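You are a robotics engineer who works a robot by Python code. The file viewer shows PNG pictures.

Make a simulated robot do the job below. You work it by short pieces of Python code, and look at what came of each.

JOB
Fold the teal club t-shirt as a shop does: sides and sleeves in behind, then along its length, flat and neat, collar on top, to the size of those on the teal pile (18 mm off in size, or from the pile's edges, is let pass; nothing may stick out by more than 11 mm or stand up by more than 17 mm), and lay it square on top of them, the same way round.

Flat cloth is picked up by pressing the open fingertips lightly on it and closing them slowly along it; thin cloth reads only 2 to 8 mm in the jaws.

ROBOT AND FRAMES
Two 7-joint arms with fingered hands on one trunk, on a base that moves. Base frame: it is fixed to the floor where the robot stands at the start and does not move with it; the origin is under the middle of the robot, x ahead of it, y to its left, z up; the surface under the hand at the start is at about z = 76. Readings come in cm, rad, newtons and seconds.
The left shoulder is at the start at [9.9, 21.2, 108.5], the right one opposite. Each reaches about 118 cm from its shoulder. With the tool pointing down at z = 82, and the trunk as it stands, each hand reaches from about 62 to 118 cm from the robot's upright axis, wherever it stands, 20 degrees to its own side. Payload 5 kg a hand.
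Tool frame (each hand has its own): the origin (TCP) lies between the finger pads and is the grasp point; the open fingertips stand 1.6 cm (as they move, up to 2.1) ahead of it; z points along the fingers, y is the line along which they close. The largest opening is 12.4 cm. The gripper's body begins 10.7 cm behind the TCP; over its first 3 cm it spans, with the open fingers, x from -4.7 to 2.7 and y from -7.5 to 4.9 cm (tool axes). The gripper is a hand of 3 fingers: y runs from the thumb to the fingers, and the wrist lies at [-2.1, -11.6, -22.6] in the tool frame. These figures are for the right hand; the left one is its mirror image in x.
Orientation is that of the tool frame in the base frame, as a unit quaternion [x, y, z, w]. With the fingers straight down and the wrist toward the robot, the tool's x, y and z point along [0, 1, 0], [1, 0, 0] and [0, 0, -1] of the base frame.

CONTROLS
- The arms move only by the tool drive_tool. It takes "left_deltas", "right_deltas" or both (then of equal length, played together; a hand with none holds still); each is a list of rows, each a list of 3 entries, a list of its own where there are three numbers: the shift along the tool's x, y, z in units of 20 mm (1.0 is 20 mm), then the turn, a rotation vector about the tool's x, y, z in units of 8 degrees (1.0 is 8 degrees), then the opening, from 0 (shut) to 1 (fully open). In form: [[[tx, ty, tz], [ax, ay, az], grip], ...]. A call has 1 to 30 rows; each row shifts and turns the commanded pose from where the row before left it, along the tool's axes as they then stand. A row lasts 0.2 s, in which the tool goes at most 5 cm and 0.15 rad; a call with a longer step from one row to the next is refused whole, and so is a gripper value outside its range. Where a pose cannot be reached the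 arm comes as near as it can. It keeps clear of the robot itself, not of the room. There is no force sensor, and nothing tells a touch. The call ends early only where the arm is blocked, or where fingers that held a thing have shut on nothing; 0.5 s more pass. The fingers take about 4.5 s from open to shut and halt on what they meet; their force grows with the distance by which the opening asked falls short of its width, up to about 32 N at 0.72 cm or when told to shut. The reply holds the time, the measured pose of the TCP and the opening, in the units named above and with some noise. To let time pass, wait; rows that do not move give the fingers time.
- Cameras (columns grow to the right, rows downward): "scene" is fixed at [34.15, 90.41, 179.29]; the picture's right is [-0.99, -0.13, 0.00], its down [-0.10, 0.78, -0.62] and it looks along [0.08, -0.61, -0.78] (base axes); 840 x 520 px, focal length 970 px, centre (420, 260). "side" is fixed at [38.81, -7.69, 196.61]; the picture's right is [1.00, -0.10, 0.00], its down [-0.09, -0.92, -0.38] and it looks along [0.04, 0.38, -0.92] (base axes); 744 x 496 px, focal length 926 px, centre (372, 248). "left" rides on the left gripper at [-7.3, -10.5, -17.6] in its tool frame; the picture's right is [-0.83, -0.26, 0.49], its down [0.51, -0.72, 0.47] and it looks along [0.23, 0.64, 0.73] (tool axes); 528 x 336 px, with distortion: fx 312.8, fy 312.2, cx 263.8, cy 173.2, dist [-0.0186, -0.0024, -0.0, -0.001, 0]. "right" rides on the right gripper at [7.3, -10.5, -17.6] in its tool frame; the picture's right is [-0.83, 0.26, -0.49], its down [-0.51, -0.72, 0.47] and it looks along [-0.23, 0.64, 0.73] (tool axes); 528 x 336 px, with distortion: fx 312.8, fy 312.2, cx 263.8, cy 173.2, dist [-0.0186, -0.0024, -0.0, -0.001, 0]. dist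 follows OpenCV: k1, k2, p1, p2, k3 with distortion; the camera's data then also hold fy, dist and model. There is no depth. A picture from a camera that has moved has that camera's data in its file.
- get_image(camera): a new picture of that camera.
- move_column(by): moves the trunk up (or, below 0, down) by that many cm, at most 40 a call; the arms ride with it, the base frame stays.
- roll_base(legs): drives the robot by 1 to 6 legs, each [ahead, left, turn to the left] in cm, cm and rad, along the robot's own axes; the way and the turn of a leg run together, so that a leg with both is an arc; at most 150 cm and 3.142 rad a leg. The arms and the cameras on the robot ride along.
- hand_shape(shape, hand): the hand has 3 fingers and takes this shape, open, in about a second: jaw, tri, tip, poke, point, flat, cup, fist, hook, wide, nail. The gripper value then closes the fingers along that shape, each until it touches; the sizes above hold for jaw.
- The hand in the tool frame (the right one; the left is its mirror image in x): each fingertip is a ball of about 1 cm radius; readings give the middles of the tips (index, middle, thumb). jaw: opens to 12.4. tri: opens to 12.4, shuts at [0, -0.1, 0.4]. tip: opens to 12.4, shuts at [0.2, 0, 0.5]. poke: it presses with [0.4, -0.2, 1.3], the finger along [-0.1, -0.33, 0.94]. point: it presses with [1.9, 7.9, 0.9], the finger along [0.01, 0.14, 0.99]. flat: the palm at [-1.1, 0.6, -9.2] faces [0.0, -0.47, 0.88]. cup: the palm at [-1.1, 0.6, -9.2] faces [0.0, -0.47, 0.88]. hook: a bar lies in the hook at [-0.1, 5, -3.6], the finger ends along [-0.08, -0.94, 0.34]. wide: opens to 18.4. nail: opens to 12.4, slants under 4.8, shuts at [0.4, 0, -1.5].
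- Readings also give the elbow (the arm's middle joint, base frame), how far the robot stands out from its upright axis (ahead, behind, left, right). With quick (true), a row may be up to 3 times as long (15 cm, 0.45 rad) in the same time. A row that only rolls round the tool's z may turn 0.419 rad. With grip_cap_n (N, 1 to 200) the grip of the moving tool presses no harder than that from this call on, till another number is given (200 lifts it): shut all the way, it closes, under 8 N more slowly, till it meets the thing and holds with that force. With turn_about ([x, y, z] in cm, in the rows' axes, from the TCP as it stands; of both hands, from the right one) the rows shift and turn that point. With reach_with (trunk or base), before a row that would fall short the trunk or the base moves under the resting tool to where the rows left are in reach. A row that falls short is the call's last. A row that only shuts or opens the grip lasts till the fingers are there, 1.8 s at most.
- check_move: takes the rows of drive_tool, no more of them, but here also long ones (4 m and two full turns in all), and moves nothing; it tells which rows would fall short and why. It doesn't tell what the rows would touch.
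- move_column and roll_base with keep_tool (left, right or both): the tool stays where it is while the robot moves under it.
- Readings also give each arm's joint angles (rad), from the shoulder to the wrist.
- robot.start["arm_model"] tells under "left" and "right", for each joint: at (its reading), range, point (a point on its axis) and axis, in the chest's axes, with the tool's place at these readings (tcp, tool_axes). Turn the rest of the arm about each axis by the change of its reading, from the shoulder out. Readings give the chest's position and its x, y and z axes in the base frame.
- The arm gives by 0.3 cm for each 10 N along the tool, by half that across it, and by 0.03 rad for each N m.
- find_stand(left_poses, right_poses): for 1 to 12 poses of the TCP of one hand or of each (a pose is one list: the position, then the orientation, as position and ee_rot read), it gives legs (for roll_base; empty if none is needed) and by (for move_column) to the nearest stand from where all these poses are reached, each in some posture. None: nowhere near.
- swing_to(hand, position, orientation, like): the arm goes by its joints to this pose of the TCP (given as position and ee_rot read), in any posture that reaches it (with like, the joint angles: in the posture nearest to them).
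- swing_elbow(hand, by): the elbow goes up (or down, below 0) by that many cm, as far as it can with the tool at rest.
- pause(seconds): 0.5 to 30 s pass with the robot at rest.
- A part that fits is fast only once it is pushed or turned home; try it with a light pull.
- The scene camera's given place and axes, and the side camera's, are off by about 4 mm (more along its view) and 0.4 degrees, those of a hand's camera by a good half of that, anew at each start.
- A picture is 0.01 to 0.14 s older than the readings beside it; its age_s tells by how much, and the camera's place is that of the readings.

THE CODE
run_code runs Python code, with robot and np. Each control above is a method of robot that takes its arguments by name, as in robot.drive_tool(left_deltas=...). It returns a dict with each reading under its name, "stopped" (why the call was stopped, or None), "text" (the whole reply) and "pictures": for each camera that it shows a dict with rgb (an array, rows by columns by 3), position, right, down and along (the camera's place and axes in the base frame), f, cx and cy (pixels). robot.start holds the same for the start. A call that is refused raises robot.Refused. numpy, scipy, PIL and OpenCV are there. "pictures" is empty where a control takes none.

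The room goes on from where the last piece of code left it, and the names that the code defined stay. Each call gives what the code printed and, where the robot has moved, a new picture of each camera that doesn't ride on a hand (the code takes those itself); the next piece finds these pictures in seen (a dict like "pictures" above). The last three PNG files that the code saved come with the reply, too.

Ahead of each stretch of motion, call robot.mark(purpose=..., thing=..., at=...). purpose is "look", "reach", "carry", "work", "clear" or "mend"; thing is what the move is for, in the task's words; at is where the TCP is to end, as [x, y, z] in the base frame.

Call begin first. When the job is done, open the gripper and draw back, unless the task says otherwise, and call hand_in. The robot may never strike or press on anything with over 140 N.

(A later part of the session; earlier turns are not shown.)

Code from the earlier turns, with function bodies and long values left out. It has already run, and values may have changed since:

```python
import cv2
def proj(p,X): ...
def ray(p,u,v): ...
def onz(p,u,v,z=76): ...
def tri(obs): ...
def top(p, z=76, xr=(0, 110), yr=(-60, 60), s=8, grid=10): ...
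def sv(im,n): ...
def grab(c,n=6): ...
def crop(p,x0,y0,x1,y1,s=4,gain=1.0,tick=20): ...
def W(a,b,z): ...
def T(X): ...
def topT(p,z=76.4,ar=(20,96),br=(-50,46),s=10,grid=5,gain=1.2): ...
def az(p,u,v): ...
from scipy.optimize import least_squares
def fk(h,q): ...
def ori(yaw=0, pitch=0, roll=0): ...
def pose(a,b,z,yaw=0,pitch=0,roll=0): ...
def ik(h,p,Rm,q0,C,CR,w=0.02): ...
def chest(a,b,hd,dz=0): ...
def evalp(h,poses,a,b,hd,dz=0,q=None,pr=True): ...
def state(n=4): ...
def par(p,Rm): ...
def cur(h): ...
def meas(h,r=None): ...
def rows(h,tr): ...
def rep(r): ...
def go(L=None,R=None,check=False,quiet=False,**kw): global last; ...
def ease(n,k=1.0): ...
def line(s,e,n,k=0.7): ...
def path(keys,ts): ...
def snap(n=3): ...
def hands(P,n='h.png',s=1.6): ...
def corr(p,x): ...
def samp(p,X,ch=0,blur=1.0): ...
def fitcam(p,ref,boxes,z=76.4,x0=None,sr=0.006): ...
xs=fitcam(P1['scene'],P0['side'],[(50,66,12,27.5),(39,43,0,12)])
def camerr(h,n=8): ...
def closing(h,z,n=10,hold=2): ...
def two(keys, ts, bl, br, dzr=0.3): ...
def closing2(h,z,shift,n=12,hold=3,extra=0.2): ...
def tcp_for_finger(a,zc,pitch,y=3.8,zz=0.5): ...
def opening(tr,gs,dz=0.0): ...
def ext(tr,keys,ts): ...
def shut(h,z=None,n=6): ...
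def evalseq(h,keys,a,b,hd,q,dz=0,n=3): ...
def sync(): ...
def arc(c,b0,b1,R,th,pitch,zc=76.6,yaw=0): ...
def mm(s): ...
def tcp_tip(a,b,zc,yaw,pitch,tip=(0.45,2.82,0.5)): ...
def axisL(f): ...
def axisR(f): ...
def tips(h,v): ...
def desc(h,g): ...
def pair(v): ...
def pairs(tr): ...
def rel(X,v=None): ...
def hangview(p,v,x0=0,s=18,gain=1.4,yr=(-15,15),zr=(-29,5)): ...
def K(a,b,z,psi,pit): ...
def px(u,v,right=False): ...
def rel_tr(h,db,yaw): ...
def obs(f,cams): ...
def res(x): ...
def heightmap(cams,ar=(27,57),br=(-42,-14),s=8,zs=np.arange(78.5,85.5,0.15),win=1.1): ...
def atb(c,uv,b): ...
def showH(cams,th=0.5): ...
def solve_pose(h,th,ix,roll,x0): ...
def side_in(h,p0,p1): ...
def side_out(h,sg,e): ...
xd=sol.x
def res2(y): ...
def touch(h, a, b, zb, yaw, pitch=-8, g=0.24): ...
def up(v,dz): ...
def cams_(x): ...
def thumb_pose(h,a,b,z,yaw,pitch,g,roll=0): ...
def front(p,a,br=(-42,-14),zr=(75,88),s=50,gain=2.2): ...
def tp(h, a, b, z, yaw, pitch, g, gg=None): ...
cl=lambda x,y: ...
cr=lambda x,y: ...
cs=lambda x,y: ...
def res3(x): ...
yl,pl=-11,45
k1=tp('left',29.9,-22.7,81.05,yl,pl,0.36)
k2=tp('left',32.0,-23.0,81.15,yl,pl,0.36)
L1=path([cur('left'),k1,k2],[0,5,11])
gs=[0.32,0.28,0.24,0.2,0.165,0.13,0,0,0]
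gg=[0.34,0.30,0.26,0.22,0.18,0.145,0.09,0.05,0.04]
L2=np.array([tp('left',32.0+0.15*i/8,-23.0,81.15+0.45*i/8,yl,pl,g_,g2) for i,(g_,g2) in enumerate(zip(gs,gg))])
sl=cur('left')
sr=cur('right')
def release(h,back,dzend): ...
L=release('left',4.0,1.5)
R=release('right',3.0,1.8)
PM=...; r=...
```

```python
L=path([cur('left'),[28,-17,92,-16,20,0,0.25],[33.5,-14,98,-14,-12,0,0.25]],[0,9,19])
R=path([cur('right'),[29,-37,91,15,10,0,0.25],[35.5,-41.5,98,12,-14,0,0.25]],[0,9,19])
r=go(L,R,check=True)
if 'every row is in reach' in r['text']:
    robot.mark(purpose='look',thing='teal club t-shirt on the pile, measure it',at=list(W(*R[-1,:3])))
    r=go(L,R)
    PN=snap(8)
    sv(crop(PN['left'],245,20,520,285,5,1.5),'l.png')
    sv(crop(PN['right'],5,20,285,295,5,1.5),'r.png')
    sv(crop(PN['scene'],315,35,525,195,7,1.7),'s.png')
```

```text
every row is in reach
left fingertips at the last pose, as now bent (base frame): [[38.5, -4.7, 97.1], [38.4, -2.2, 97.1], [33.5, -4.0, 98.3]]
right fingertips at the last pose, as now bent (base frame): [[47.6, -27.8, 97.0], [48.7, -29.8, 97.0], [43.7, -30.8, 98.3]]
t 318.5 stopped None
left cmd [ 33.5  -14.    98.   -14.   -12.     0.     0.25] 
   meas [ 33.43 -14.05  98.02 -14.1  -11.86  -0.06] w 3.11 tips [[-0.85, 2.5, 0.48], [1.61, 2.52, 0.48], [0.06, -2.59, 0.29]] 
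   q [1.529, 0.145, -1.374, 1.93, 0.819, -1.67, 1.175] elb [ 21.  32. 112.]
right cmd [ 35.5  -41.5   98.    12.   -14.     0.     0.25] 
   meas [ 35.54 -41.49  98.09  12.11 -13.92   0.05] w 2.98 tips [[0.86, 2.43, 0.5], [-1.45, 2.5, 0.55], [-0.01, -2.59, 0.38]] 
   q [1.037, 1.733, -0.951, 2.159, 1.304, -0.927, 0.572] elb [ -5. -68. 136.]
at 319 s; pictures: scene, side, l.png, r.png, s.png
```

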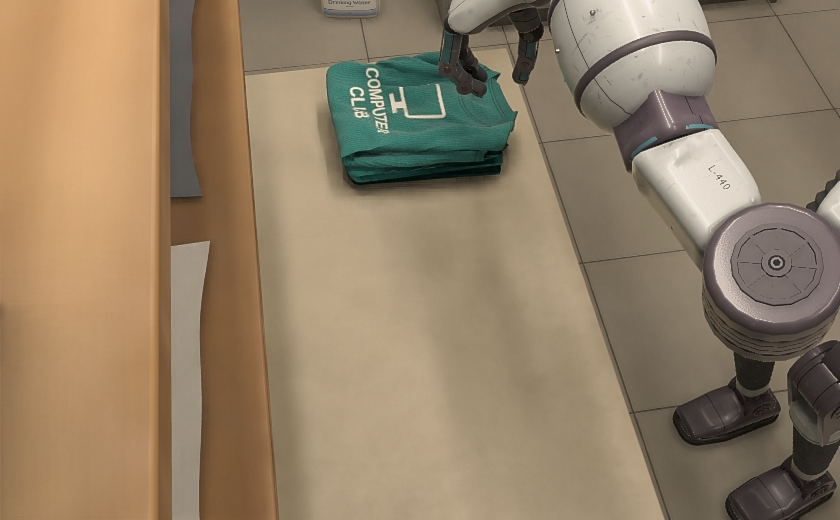

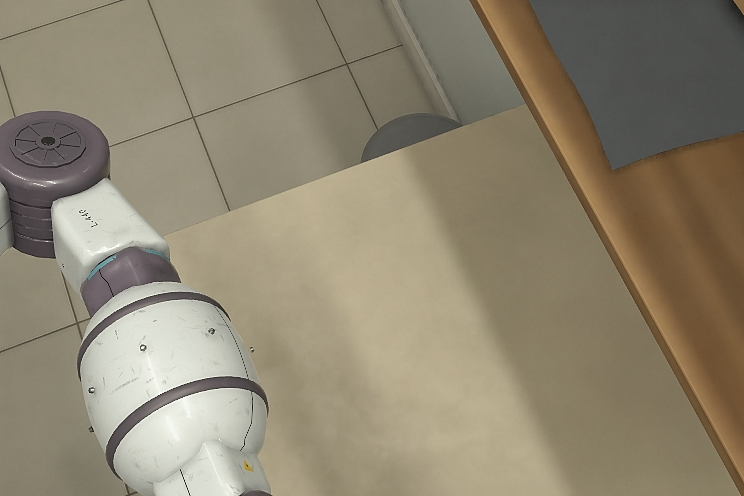

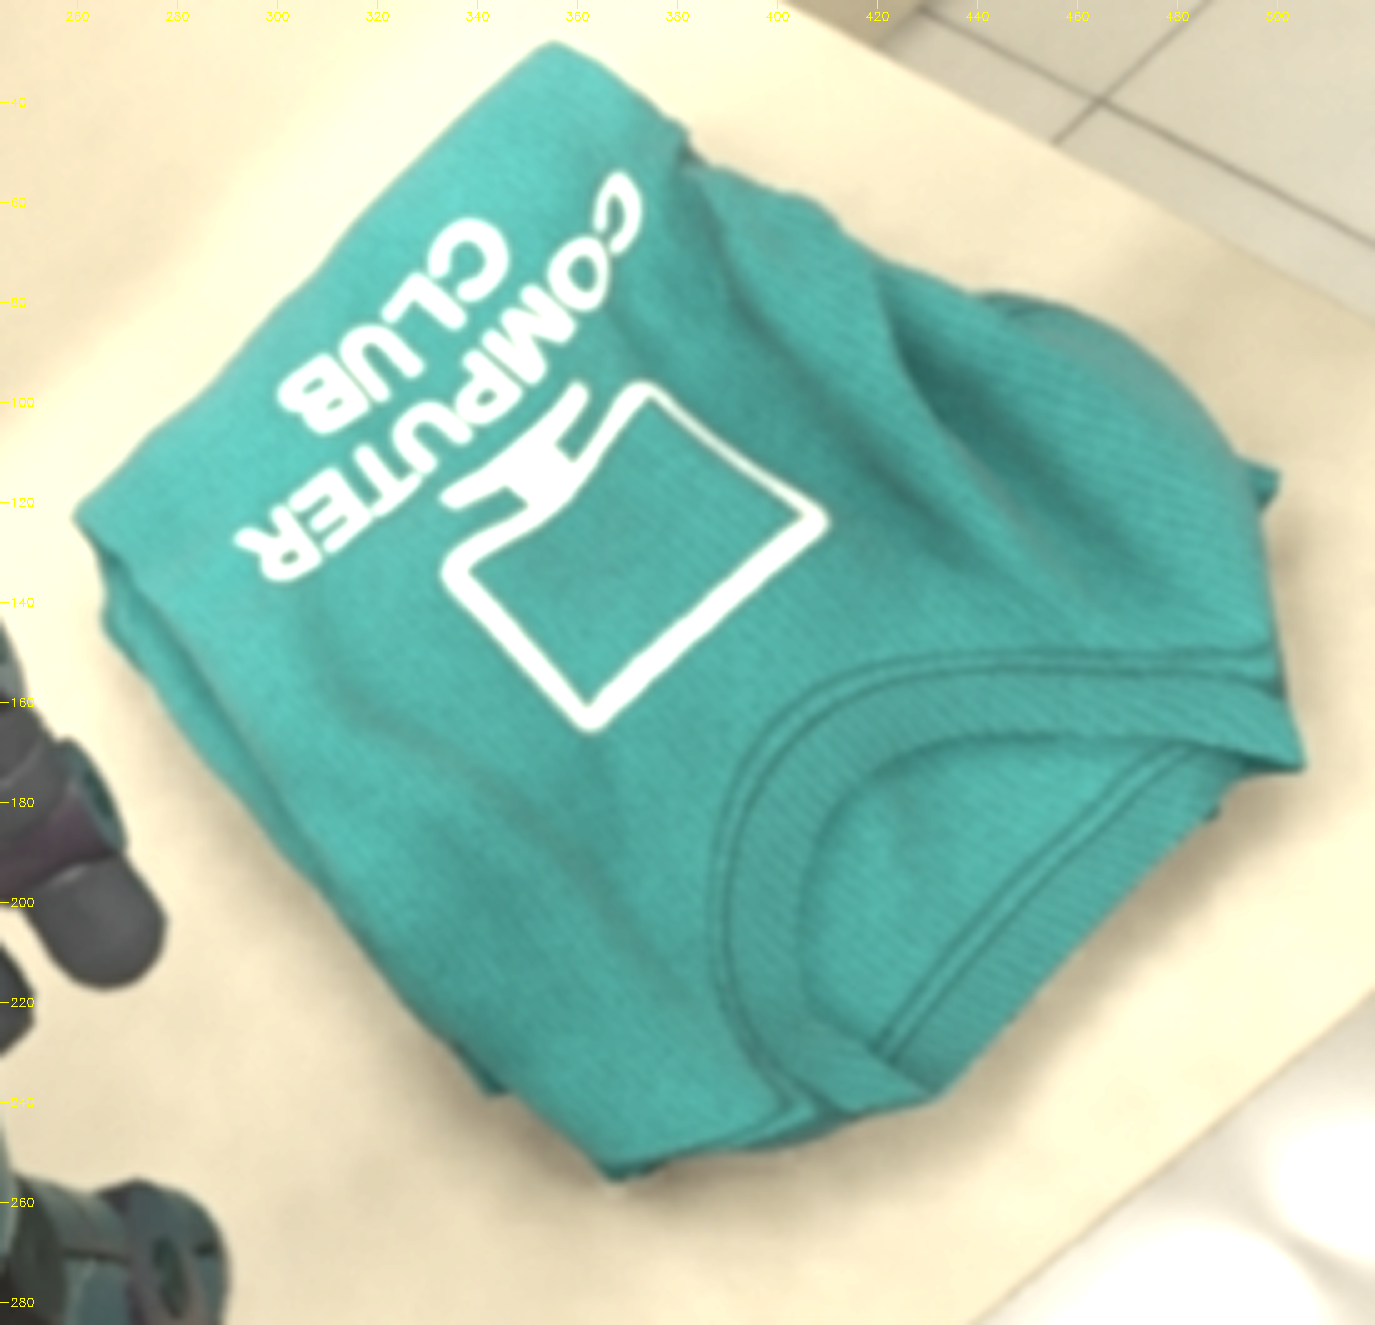

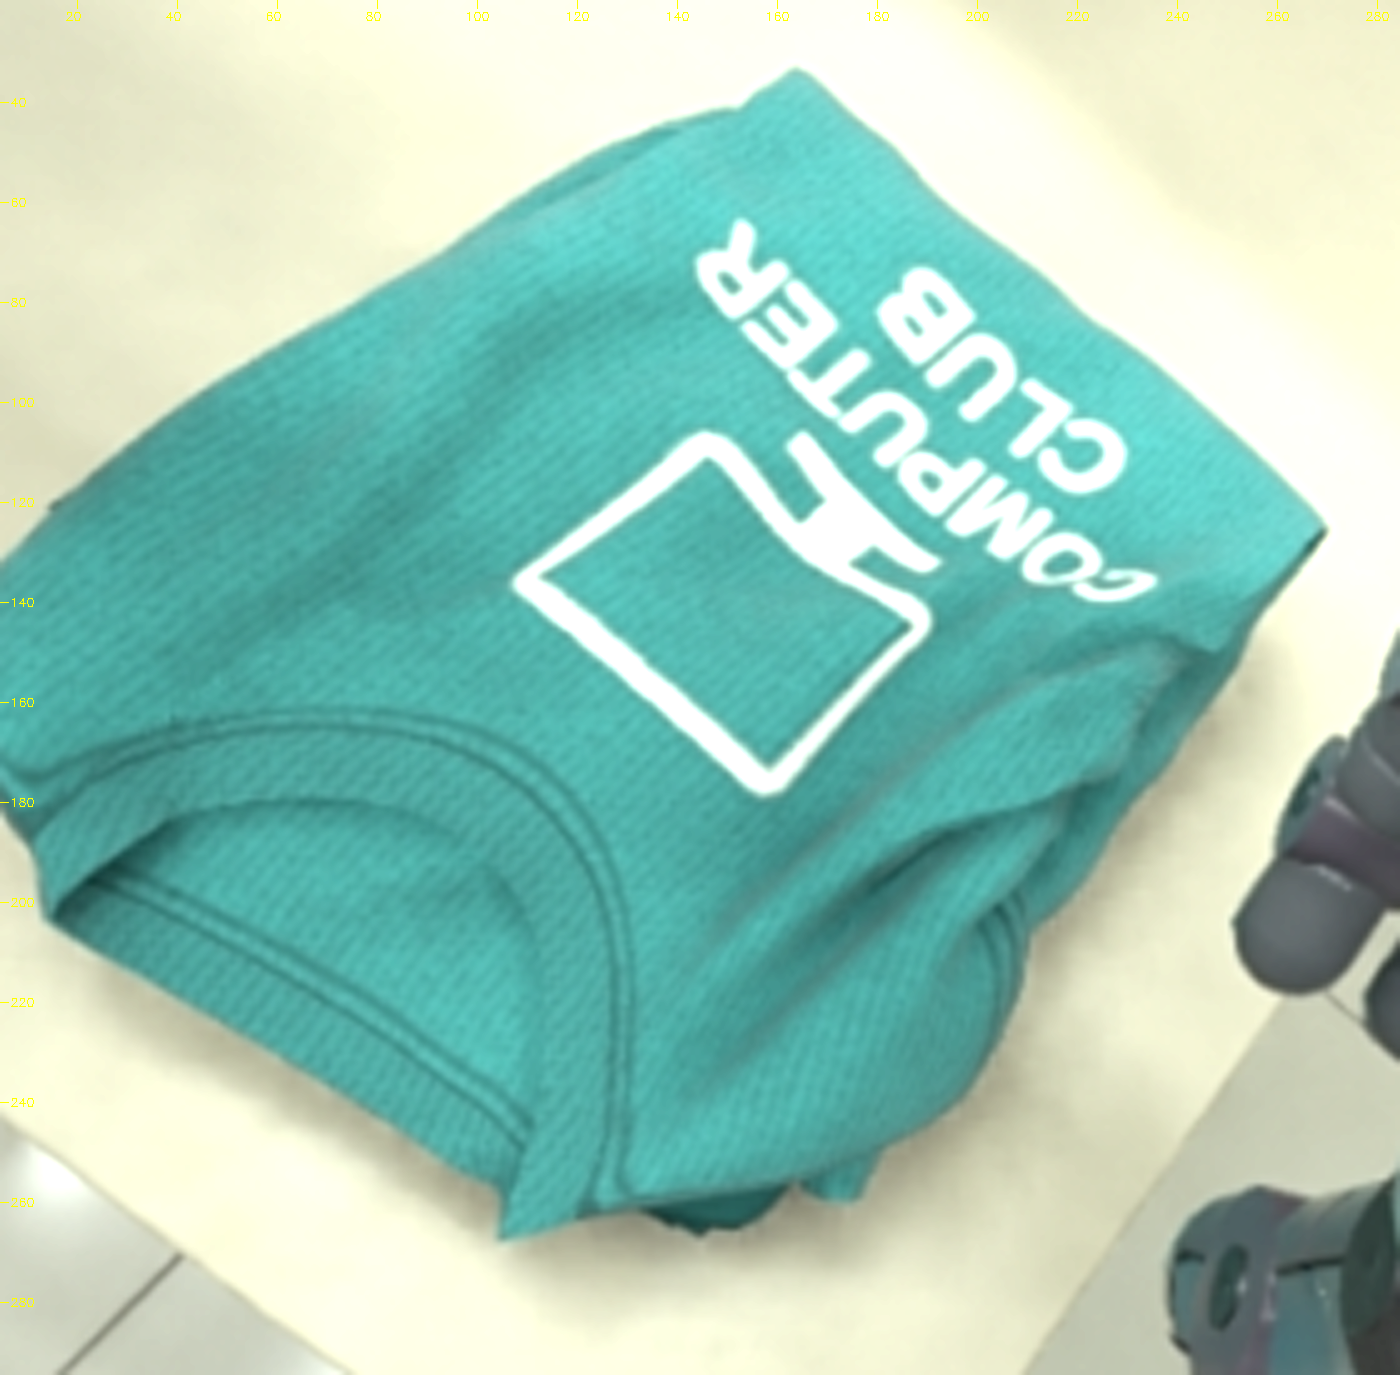

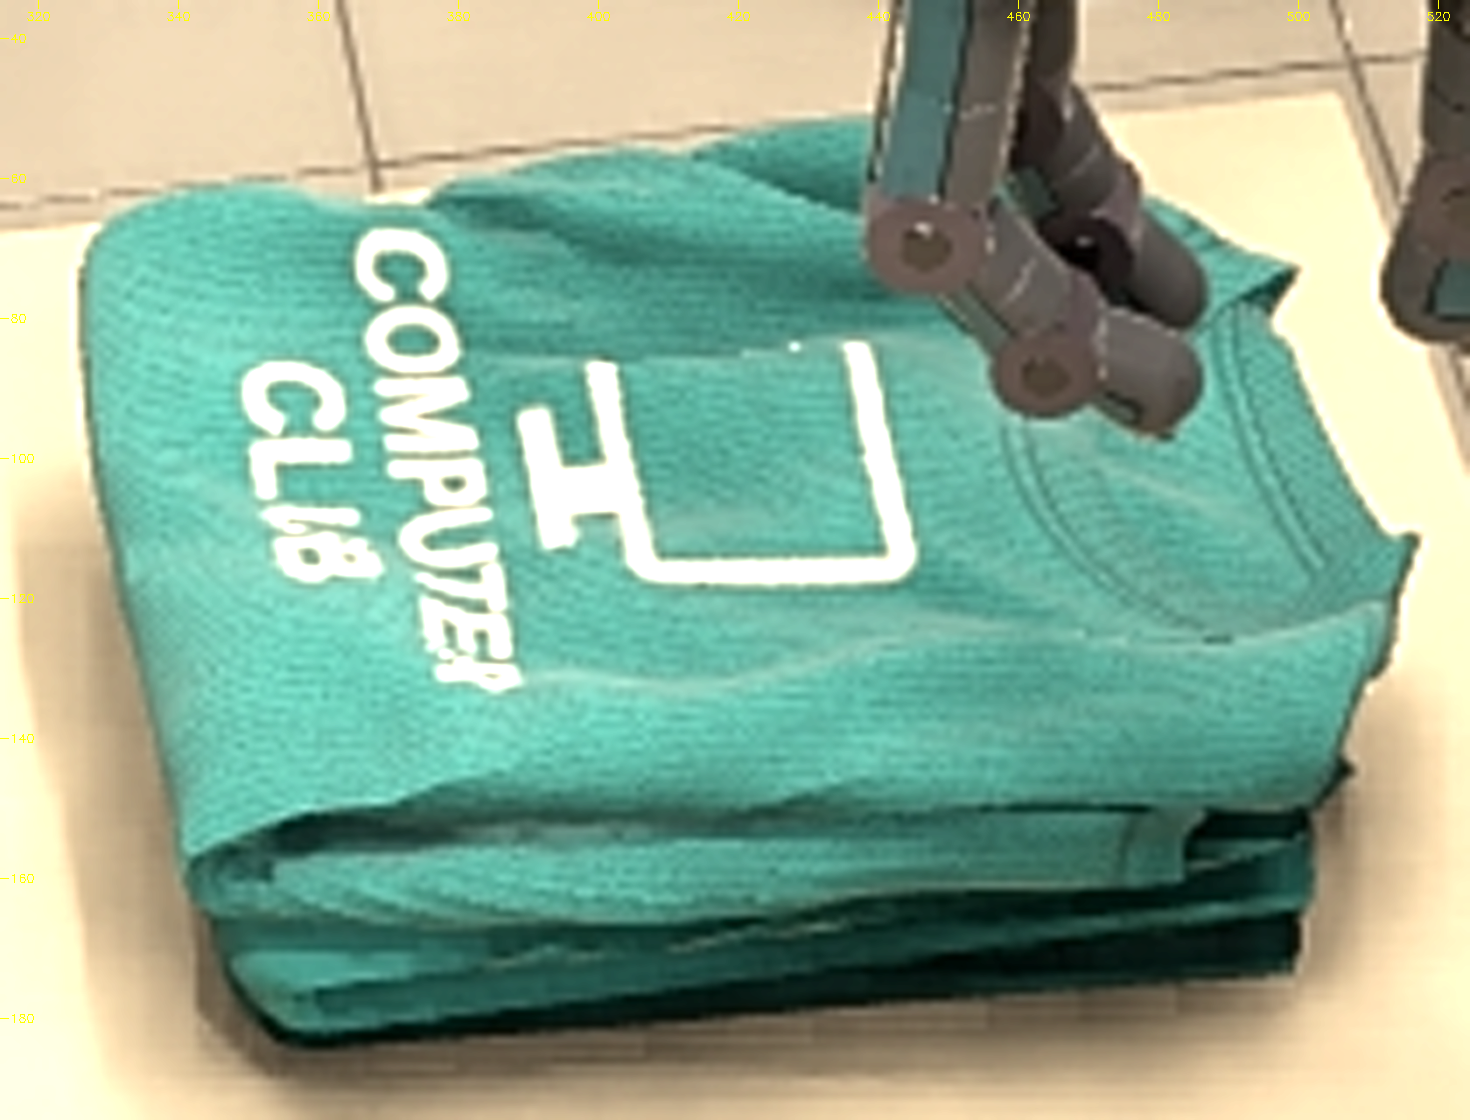

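```python
S=corr(PN['scene'],xs)
cl=lambda x,y:(245+x/5-.5,20+y/5-.5); cr=lambda x,y:(5+x/5-.5,20+y/5-.5); cs=lambda x,y:(315+x/7-.5,35+y/7-.5)
F={'monNL':((590,720),(525,582),(905,570)),'monNR':((817,522),(766,785),None),'monFL':((452,572),(706,444),(648,571)),'colR':((1305,768),(499,1240),(1299,269)),'colL':((940,1098),(48,918),(1419,537)),
'stL':((449,496),(797,441),(557,541)),'stR':((578,391),(933,564),(533,415)),'CLUB_C':((474,228),(1117,455),(292,368)),'C':((620,181),(1150,578),(400,236)),'farL':((74,516),(797,69),(185,860))}
X2={'hemL':((492,1095),(48,508),(1200,818)),'farR':((553,42),(1326,528),(92,240)),'shL':((615,1178),None,(1320,805)),'hemR':((1280,472),(858,1200),None),'neckR':((1278,660),(605,1205),(1195,235))}
def cams_(x): return corr(PN['left'],x[:6]),corr(PN['right'],x[6:]),S
sol=least_squares(res,xd); xn=sol.x; print(xn.round(4)); cams=cams_(xn); camsN=cams
for n,f in {**F,**X2}.items():
    X,e=tri(obs(f,cams)); print(n,T(X).round(2),np.abs(e).max())
SM=corr(PM['scene'],xs)
showH([cams[0],cams[1],SM],0.45)
for uv,bs in(((348,61),(-36,-37)),((390,57),(-35.5,-36.5)),((405,55.5),(-35.5,-36.5)),((436,51),(-36,-37,-38)),((460,55),(-35,-36,-37))): print(uv,[atb(S,uv,b) for b in bs])
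sv(np.hstack([topT(c,81.5,(24,58),(-43,-14),22,5,1.4) for c in cams[:2]]),'t.png')
```

```text
[ 0.2135 -0.0225 -0.0658 -0.0019 -0.0021  0.0055  0.0421  0.2884 -0.5463  0.0077  0.0045 -0.0185]
monNL [ 38.65 -24.67  81.87] 0.4
monNR [ 38.54 -31.44  81.9 ] 0.1
monFL [ 43.87 -25.06  82.19] 0.5
colR [ 28.21 -33.76  80.72] 0.4
colL [ 27.91 -23.78  82.03] 0.5
stL [ 45.57 -26.39  82.07] 1.0
stR [ 45.5  -30.6   81.74] 0.4
CLUB_C [ 50.62 -31.99  82.74] 1.0
C [ 47.93 -34.7   83.67] 1.2
farL [ 54.15 -19.08  81.4 ] 1.0
hemL [ 33.82 -17.21  81.23] 1.3
farR [ 54.14 -37.59  81.82] 1.3
shL [ 31.06 -17.92  80.46] 0.9
hemR [ 33.09 -39.06  79.65] 0.6
neckR [ 30.06 -35.02  80.91] 2.2
       -18   -20   -22   -24   -26   -28   -30   -32   -34   -36   -38   -40
  55     .     .     .  80.0  80.0  80.5  80.9  81.1  81.2  81.4  81.7     .
  54     .     .     .     .     .     .  81.1  81.2  81.2  81.4  81.8     .
  53     .     .     .     .  82.6     .  81.8  82.1  81.5  81.5  82.4     .
  52  79.9     .     .  82.7  82.6  81.8  82.0  82.3  82.3  82.4  82.7     .
  51  79.9     .     .  82.7  82.6  81.7  82.0  82.3  82.3     .     .     .
  50     .     .  82.7  82.6  82.4  81.7  81.8  82.1  82.3     .     .     .
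  49     .     .  82.7  82.0  81.7  81.5  81.7  82.0  82.1     .     .     .
  48     .  82.3  82.7  81.8  81.7  81.5  81.5  82.0     .     .     .     .
  47  82.1  82.3  82.6  81.8  81.7  81.5  81.5  82.0     .     .     .     .
  46  82.1  82.1  82.0  81.8  81.7  81.5  81.5  81.8     .     .     .     .
  45  82.1  82.1     .  82.1  81.8  81.5  81.5  82.0  83.8     .     .     .
  44     .     .     .  82.1  82.1  81.5  81.7  82.0  83.8     .     .     .
  43     .     .  82.1  82.1  82.1  81.5  81.7  82.0     .     .     .     .
  42     .     .  82.0  82.1  82.1  81.7  81.8  82.0  83.5     .  79.7  79.7
  41     .     .  82.0  82.0  82.0  82.0  82.0  82.0  83.6     .     .     .
  40     .     .  82.0  82.0  82.0  82.1  82.1  82.0  83.5  83.6     .     .
  39     .     .  82.0  82.0  82.1  82.1  82.1  82.1  83.3  83.5     .  81.5
  38     .     .  82.0  82.0  82.1  82.1  82.1  82.1  83.2  83.3     .  81.4
  37     .     .     .  82.0  82.1  82.1  82.1  82.1  82.9  83.2     .     .
  36     .     .     .  82.0  82.1  82.1  82.1  82.3  82.6  82.9     .  79.4
  35     .     .  81.1  81.1  81.4  81.7  81.4  82.1  82.3     .     .  79.0
  34     .     .  81.1  81.1  81.1  81.1  80.9  80.8  82.0     .     .     .
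  33     .     .     .  81.1  80.9  80.9  80.6  80.8     .     .     .     .
  32     .     .     .     .  80.9  80.9  80.2  80.6     .     .     .     .
  31     .  82.9     .     .     .  80.0  80.0  80.6  80.6     .     .     .
  30     .     .     .     .     .  80.0  79.9  80.8  80.6     .     .     .
  29     .     .     .     .     .     .     .  78.5  80.6     .     .     .
(348, 61) [array([ 51.2, -36. ,  84.3]), array([ 51.1, -37. ,  83.4])]
(390, 57) [array([ 44.9, -35.5,  84.6]), array([ 44.8, -36.5,  83.8])]
(405, 55.5) [array([ 42.6, -35.5,  84.6]), array([ 42.5, -36.5,  83.8])]
(436, 51) [array([ 37.8, -36. ,  84.4]), array([ 37.7, -37. ,  83.6]), array([ 37.5, -38. ,  82.7])]
(460, 55) [array([ 34.3, -35. ,  84. ]), array([ 34.1, -36. ,  83.2]), array([ 33.9, -37. ,  82.3])]
at 319 s; pictures: t.png
```

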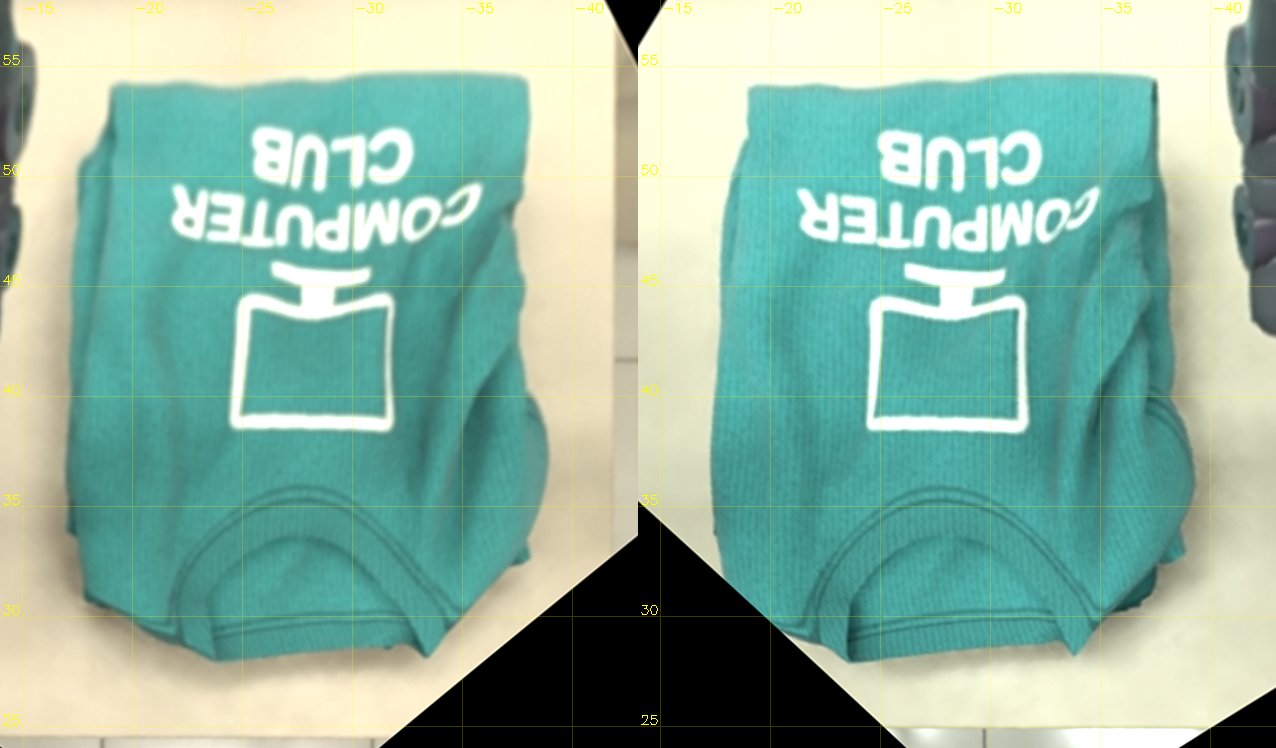

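```python
import linecache
ims=[]
for n in range(8,32):
    p=globals()['P%d'%n]
    if 'side' in p:
        im=cv2.resize(p['side']['rgb'][100:496,120:680],(320,226)); im=np.ascontiguousarray(np.clip(im*1.3,0,255).astype(np.uint8)); cv2.putText(im,str(n),(5,20),0,0.7,(255,255,0),2); ims.append(im)
while len(ims)%5: ims.append(np.zeros_like(ims[0]))
sv(np.vstack([np.hstack(ims[i:i+5]) for i in range(0,len(ims),5)]),'o.png')
ks=sorted([k for k in linecache.cache if k.startswith('code')],key=lambda s:int(s[4:]))
print(ks[:3],len(ks))
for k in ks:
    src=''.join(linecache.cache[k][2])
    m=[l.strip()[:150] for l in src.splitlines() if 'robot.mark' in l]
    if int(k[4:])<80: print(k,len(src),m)
```

```text
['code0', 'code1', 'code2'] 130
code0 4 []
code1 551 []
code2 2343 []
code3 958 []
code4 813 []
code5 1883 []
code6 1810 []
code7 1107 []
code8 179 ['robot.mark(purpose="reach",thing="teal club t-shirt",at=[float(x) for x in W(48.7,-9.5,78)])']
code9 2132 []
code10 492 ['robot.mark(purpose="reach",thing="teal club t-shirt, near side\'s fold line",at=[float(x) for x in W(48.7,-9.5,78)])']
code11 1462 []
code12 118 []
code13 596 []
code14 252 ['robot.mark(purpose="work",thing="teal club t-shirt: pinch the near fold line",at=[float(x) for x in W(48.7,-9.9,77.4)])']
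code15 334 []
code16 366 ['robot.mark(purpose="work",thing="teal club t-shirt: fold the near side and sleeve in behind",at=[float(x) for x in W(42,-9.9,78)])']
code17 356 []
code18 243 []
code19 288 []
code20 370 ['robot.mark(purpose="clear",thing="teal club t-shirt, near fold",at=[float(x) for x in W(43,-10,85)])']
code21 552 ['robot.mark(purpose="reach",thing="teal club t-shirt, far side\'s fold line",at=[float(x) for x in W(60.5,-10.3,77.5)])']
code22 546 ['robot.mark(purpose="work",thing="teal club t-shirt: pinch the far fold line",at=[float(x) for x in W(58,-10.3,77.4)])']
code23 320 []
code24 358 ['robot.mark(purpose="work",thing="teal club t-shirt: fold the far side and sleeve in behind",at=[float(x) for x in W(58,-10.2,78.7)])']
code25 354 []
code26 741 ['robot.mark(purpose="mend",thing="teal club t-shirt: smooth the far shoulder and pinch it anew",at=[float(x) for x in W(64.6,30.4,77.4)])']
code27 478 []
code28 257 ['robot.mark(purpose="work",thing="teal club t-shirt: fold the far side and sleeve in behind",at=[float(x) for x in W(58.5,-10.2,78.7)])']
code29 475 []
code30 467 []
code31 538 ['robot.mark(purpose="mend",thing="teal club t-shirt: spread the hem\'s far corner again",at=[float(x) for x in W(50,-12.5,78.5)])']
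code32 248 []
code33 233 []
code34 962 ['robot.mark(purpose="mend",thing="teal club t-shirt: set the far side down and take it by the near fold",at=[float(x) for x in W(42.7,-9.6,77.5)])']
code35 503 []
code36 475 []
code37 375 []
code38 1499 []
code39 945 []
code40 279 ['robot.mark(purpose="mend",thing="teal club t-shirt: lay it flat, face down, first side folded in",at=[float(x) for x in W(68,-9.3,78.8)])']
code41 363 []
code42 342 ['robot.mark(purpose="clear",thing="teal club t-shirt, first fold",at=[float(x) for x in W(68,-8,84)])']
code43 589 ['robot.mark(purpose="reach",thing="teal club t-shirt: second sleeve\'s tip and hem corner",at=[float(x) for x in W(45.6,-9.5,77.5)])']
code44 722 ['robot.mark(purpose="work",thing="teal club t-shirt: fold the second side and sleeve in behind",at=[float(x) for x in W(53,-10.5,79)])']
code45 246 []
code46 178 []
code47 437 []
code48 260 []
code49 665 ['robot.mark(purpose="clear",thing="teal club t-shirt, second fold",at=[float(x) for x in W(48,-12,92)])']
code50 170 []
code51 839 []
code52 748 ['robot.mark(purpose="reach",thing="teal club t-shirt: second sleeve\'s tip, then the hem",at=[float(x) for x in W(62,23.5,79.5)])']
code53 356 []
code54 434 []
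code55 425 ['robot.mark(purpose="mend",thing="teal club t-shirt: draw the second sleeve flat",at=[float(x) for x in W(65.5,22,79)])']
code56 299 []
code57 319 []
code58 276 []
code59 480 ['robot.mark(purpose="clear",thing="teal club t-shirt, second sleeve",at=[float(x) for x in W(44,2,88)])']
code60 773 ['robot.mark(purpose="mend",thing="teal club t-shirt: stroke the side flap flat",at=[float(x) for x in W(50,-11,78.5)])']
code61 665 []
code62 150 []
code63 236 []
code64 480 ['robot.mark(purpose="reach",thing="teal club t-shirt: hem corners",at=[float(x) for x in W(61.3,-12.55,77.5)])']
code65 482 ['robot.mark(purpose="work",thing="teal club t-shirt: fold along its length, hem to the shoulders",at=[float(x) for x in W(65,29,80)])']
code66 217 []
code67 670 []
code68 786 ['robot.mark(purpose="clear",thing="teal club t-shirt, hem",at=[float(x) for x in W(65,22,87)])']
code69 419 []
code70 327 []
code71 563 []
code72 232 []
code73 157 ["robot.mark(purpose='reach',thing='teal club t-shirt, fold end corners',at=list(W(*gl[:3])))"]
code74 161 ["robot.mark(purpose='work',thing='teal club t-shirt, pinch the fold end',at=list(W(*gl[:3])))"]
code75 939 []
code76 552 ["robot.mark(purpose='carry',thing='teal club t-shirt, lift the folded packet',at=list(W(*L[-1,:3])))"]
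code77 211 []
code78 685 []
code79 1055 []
at 319 s; pictures: o.png
```

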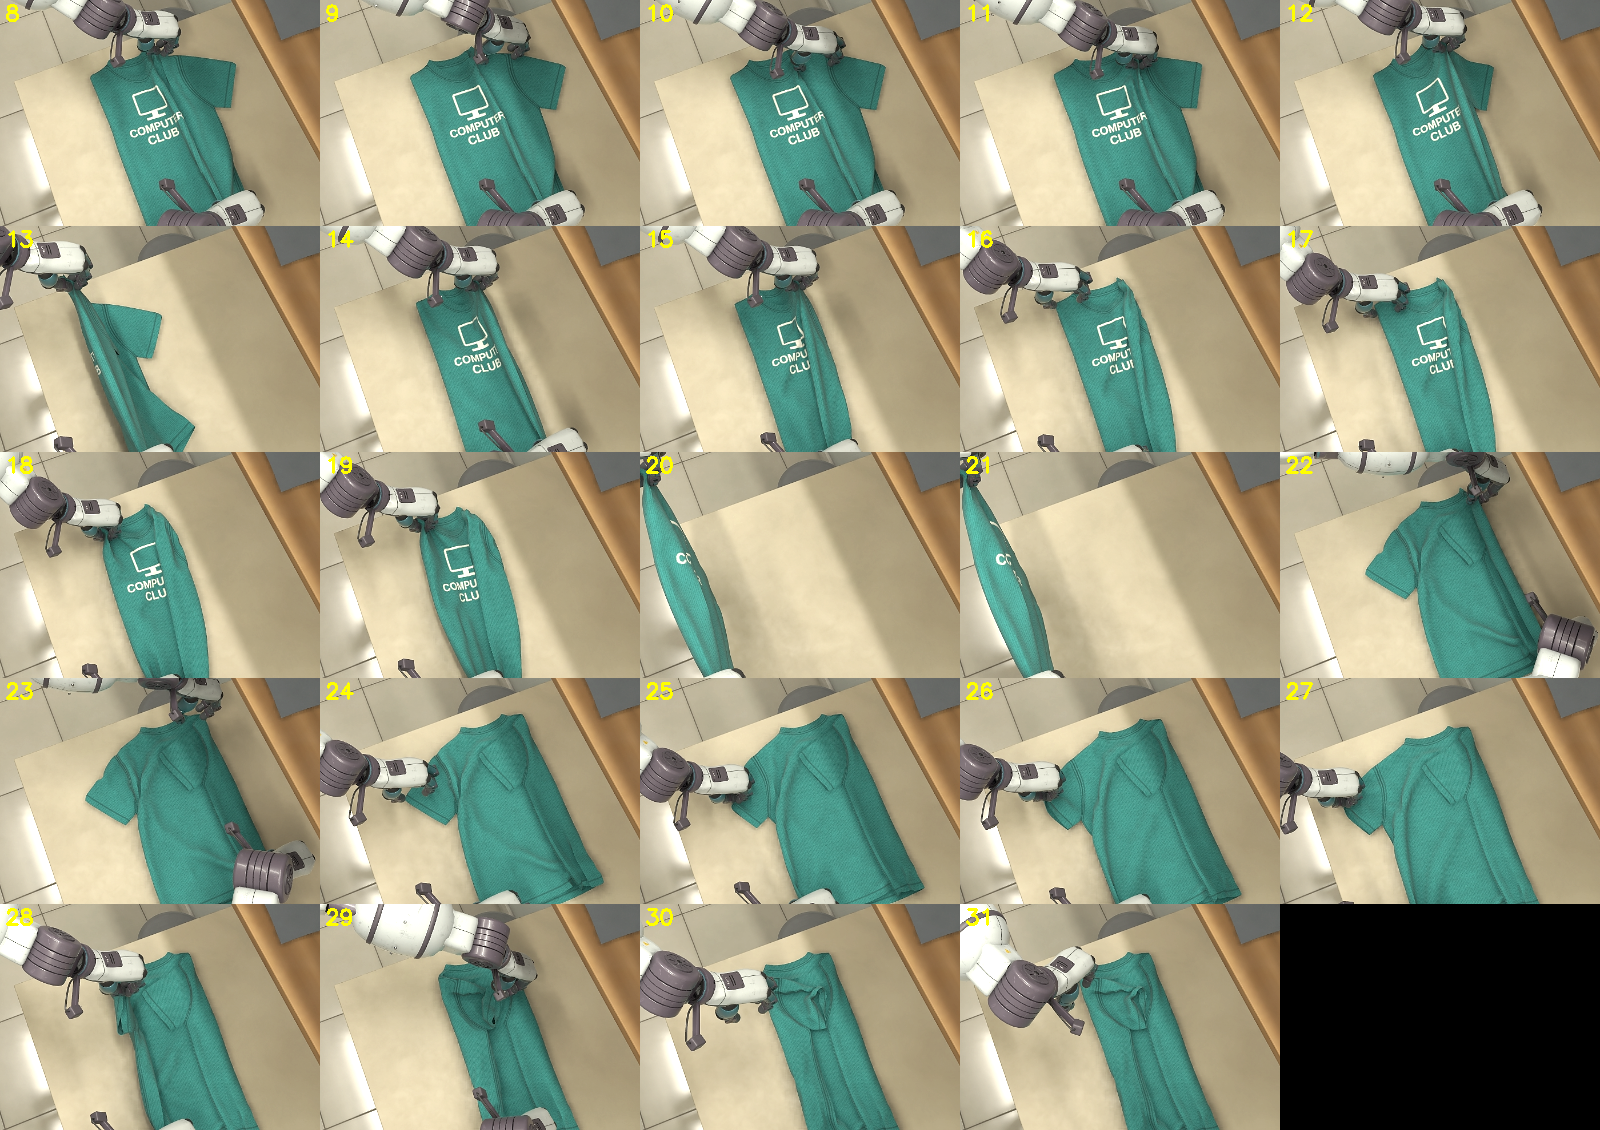

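```python
L0=touch('left',50.3,-22.6,81.4+0.25,-20); R0=touch('right',50.3,-34.2,81.5+0.25,21)
def drag(h,p0,d):
    m=up(p0,4.0); m[0]-=0.5
    return np.vstack([path([cur(h),m,p0],[0,10,16]),line(p0,p0+np.r_[d,0,0,0,0],9)])
L=drag('left',L0,[2.2,0,0]); R=drag('right',R0,[2.0,-0.2,0])
r=go(L,R,check=True)
if 'every row is in reach' in r['text']:
    robot.mark(purpose='mend',thing='teal club t-shirt, roll its fold forward to the pile\'s length',at=list(W(*R[-1,:3])))
    r=go(L,R)
    PO=snap(6); hands(PO)
    sv(crop(PO['scene'],300,20,540,200,6,1.7),'s.png')
    sv(np.hstack([topT(corr(PO[c],x),82,(30,60),(-45,-10),22,5,1.3) for c,x in(('left',xn[:6]),('right',xn[6:]))]),'t.png')
```

```text
every row is in reach
left fingertips at the last pose, as now bent (base frame): [[55.5, -7.5, 82.7], [55.6, -5.0, 82.7], [50.5, -6.3, 83.6]]
right fingertips at the last pose, as now bent (base frame): [[58.9, -17.8, 83.1], [60.3, -19.7, 83.1], [55.4, -21.6, 83.9]]
t 324.1 stopped None
left cmd [ 49.06 -21.39  83.45 -20.    -8.     0.     0.24] 
   meas [ 49.03 -21.38  83.51 -20.01  -8.04   0.34] w 3.11 tips [[-0.81, 2.48, 0.48], [1.49, 2.37, 0.48], [0.06, -2.59, 0.29]] 
   q [1.464, -0.058, -1.48, 1.325, 0.707, -1.227, 0.873] elb [ 21.  22. 109.]
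right cmd [ 49.27 -35.51  83.85  21.    -8.     0.     0.24] 
   meas [ 49.34 -35.61  83.94  20.67  -8.21  -0.22] w 2.89 tips [[0.85, 2.36, 0.51], [-1.47, 2.41, 0.45], [-0.01, -2.59, 0.38]] 
   q [0.99, 1.307, -0.951, 1.799, 1.098, -0.857, 0.386] elb [  7. -64. 119.]
at 325 s; pictures: scene, side, h.png, s.png, t.png
```

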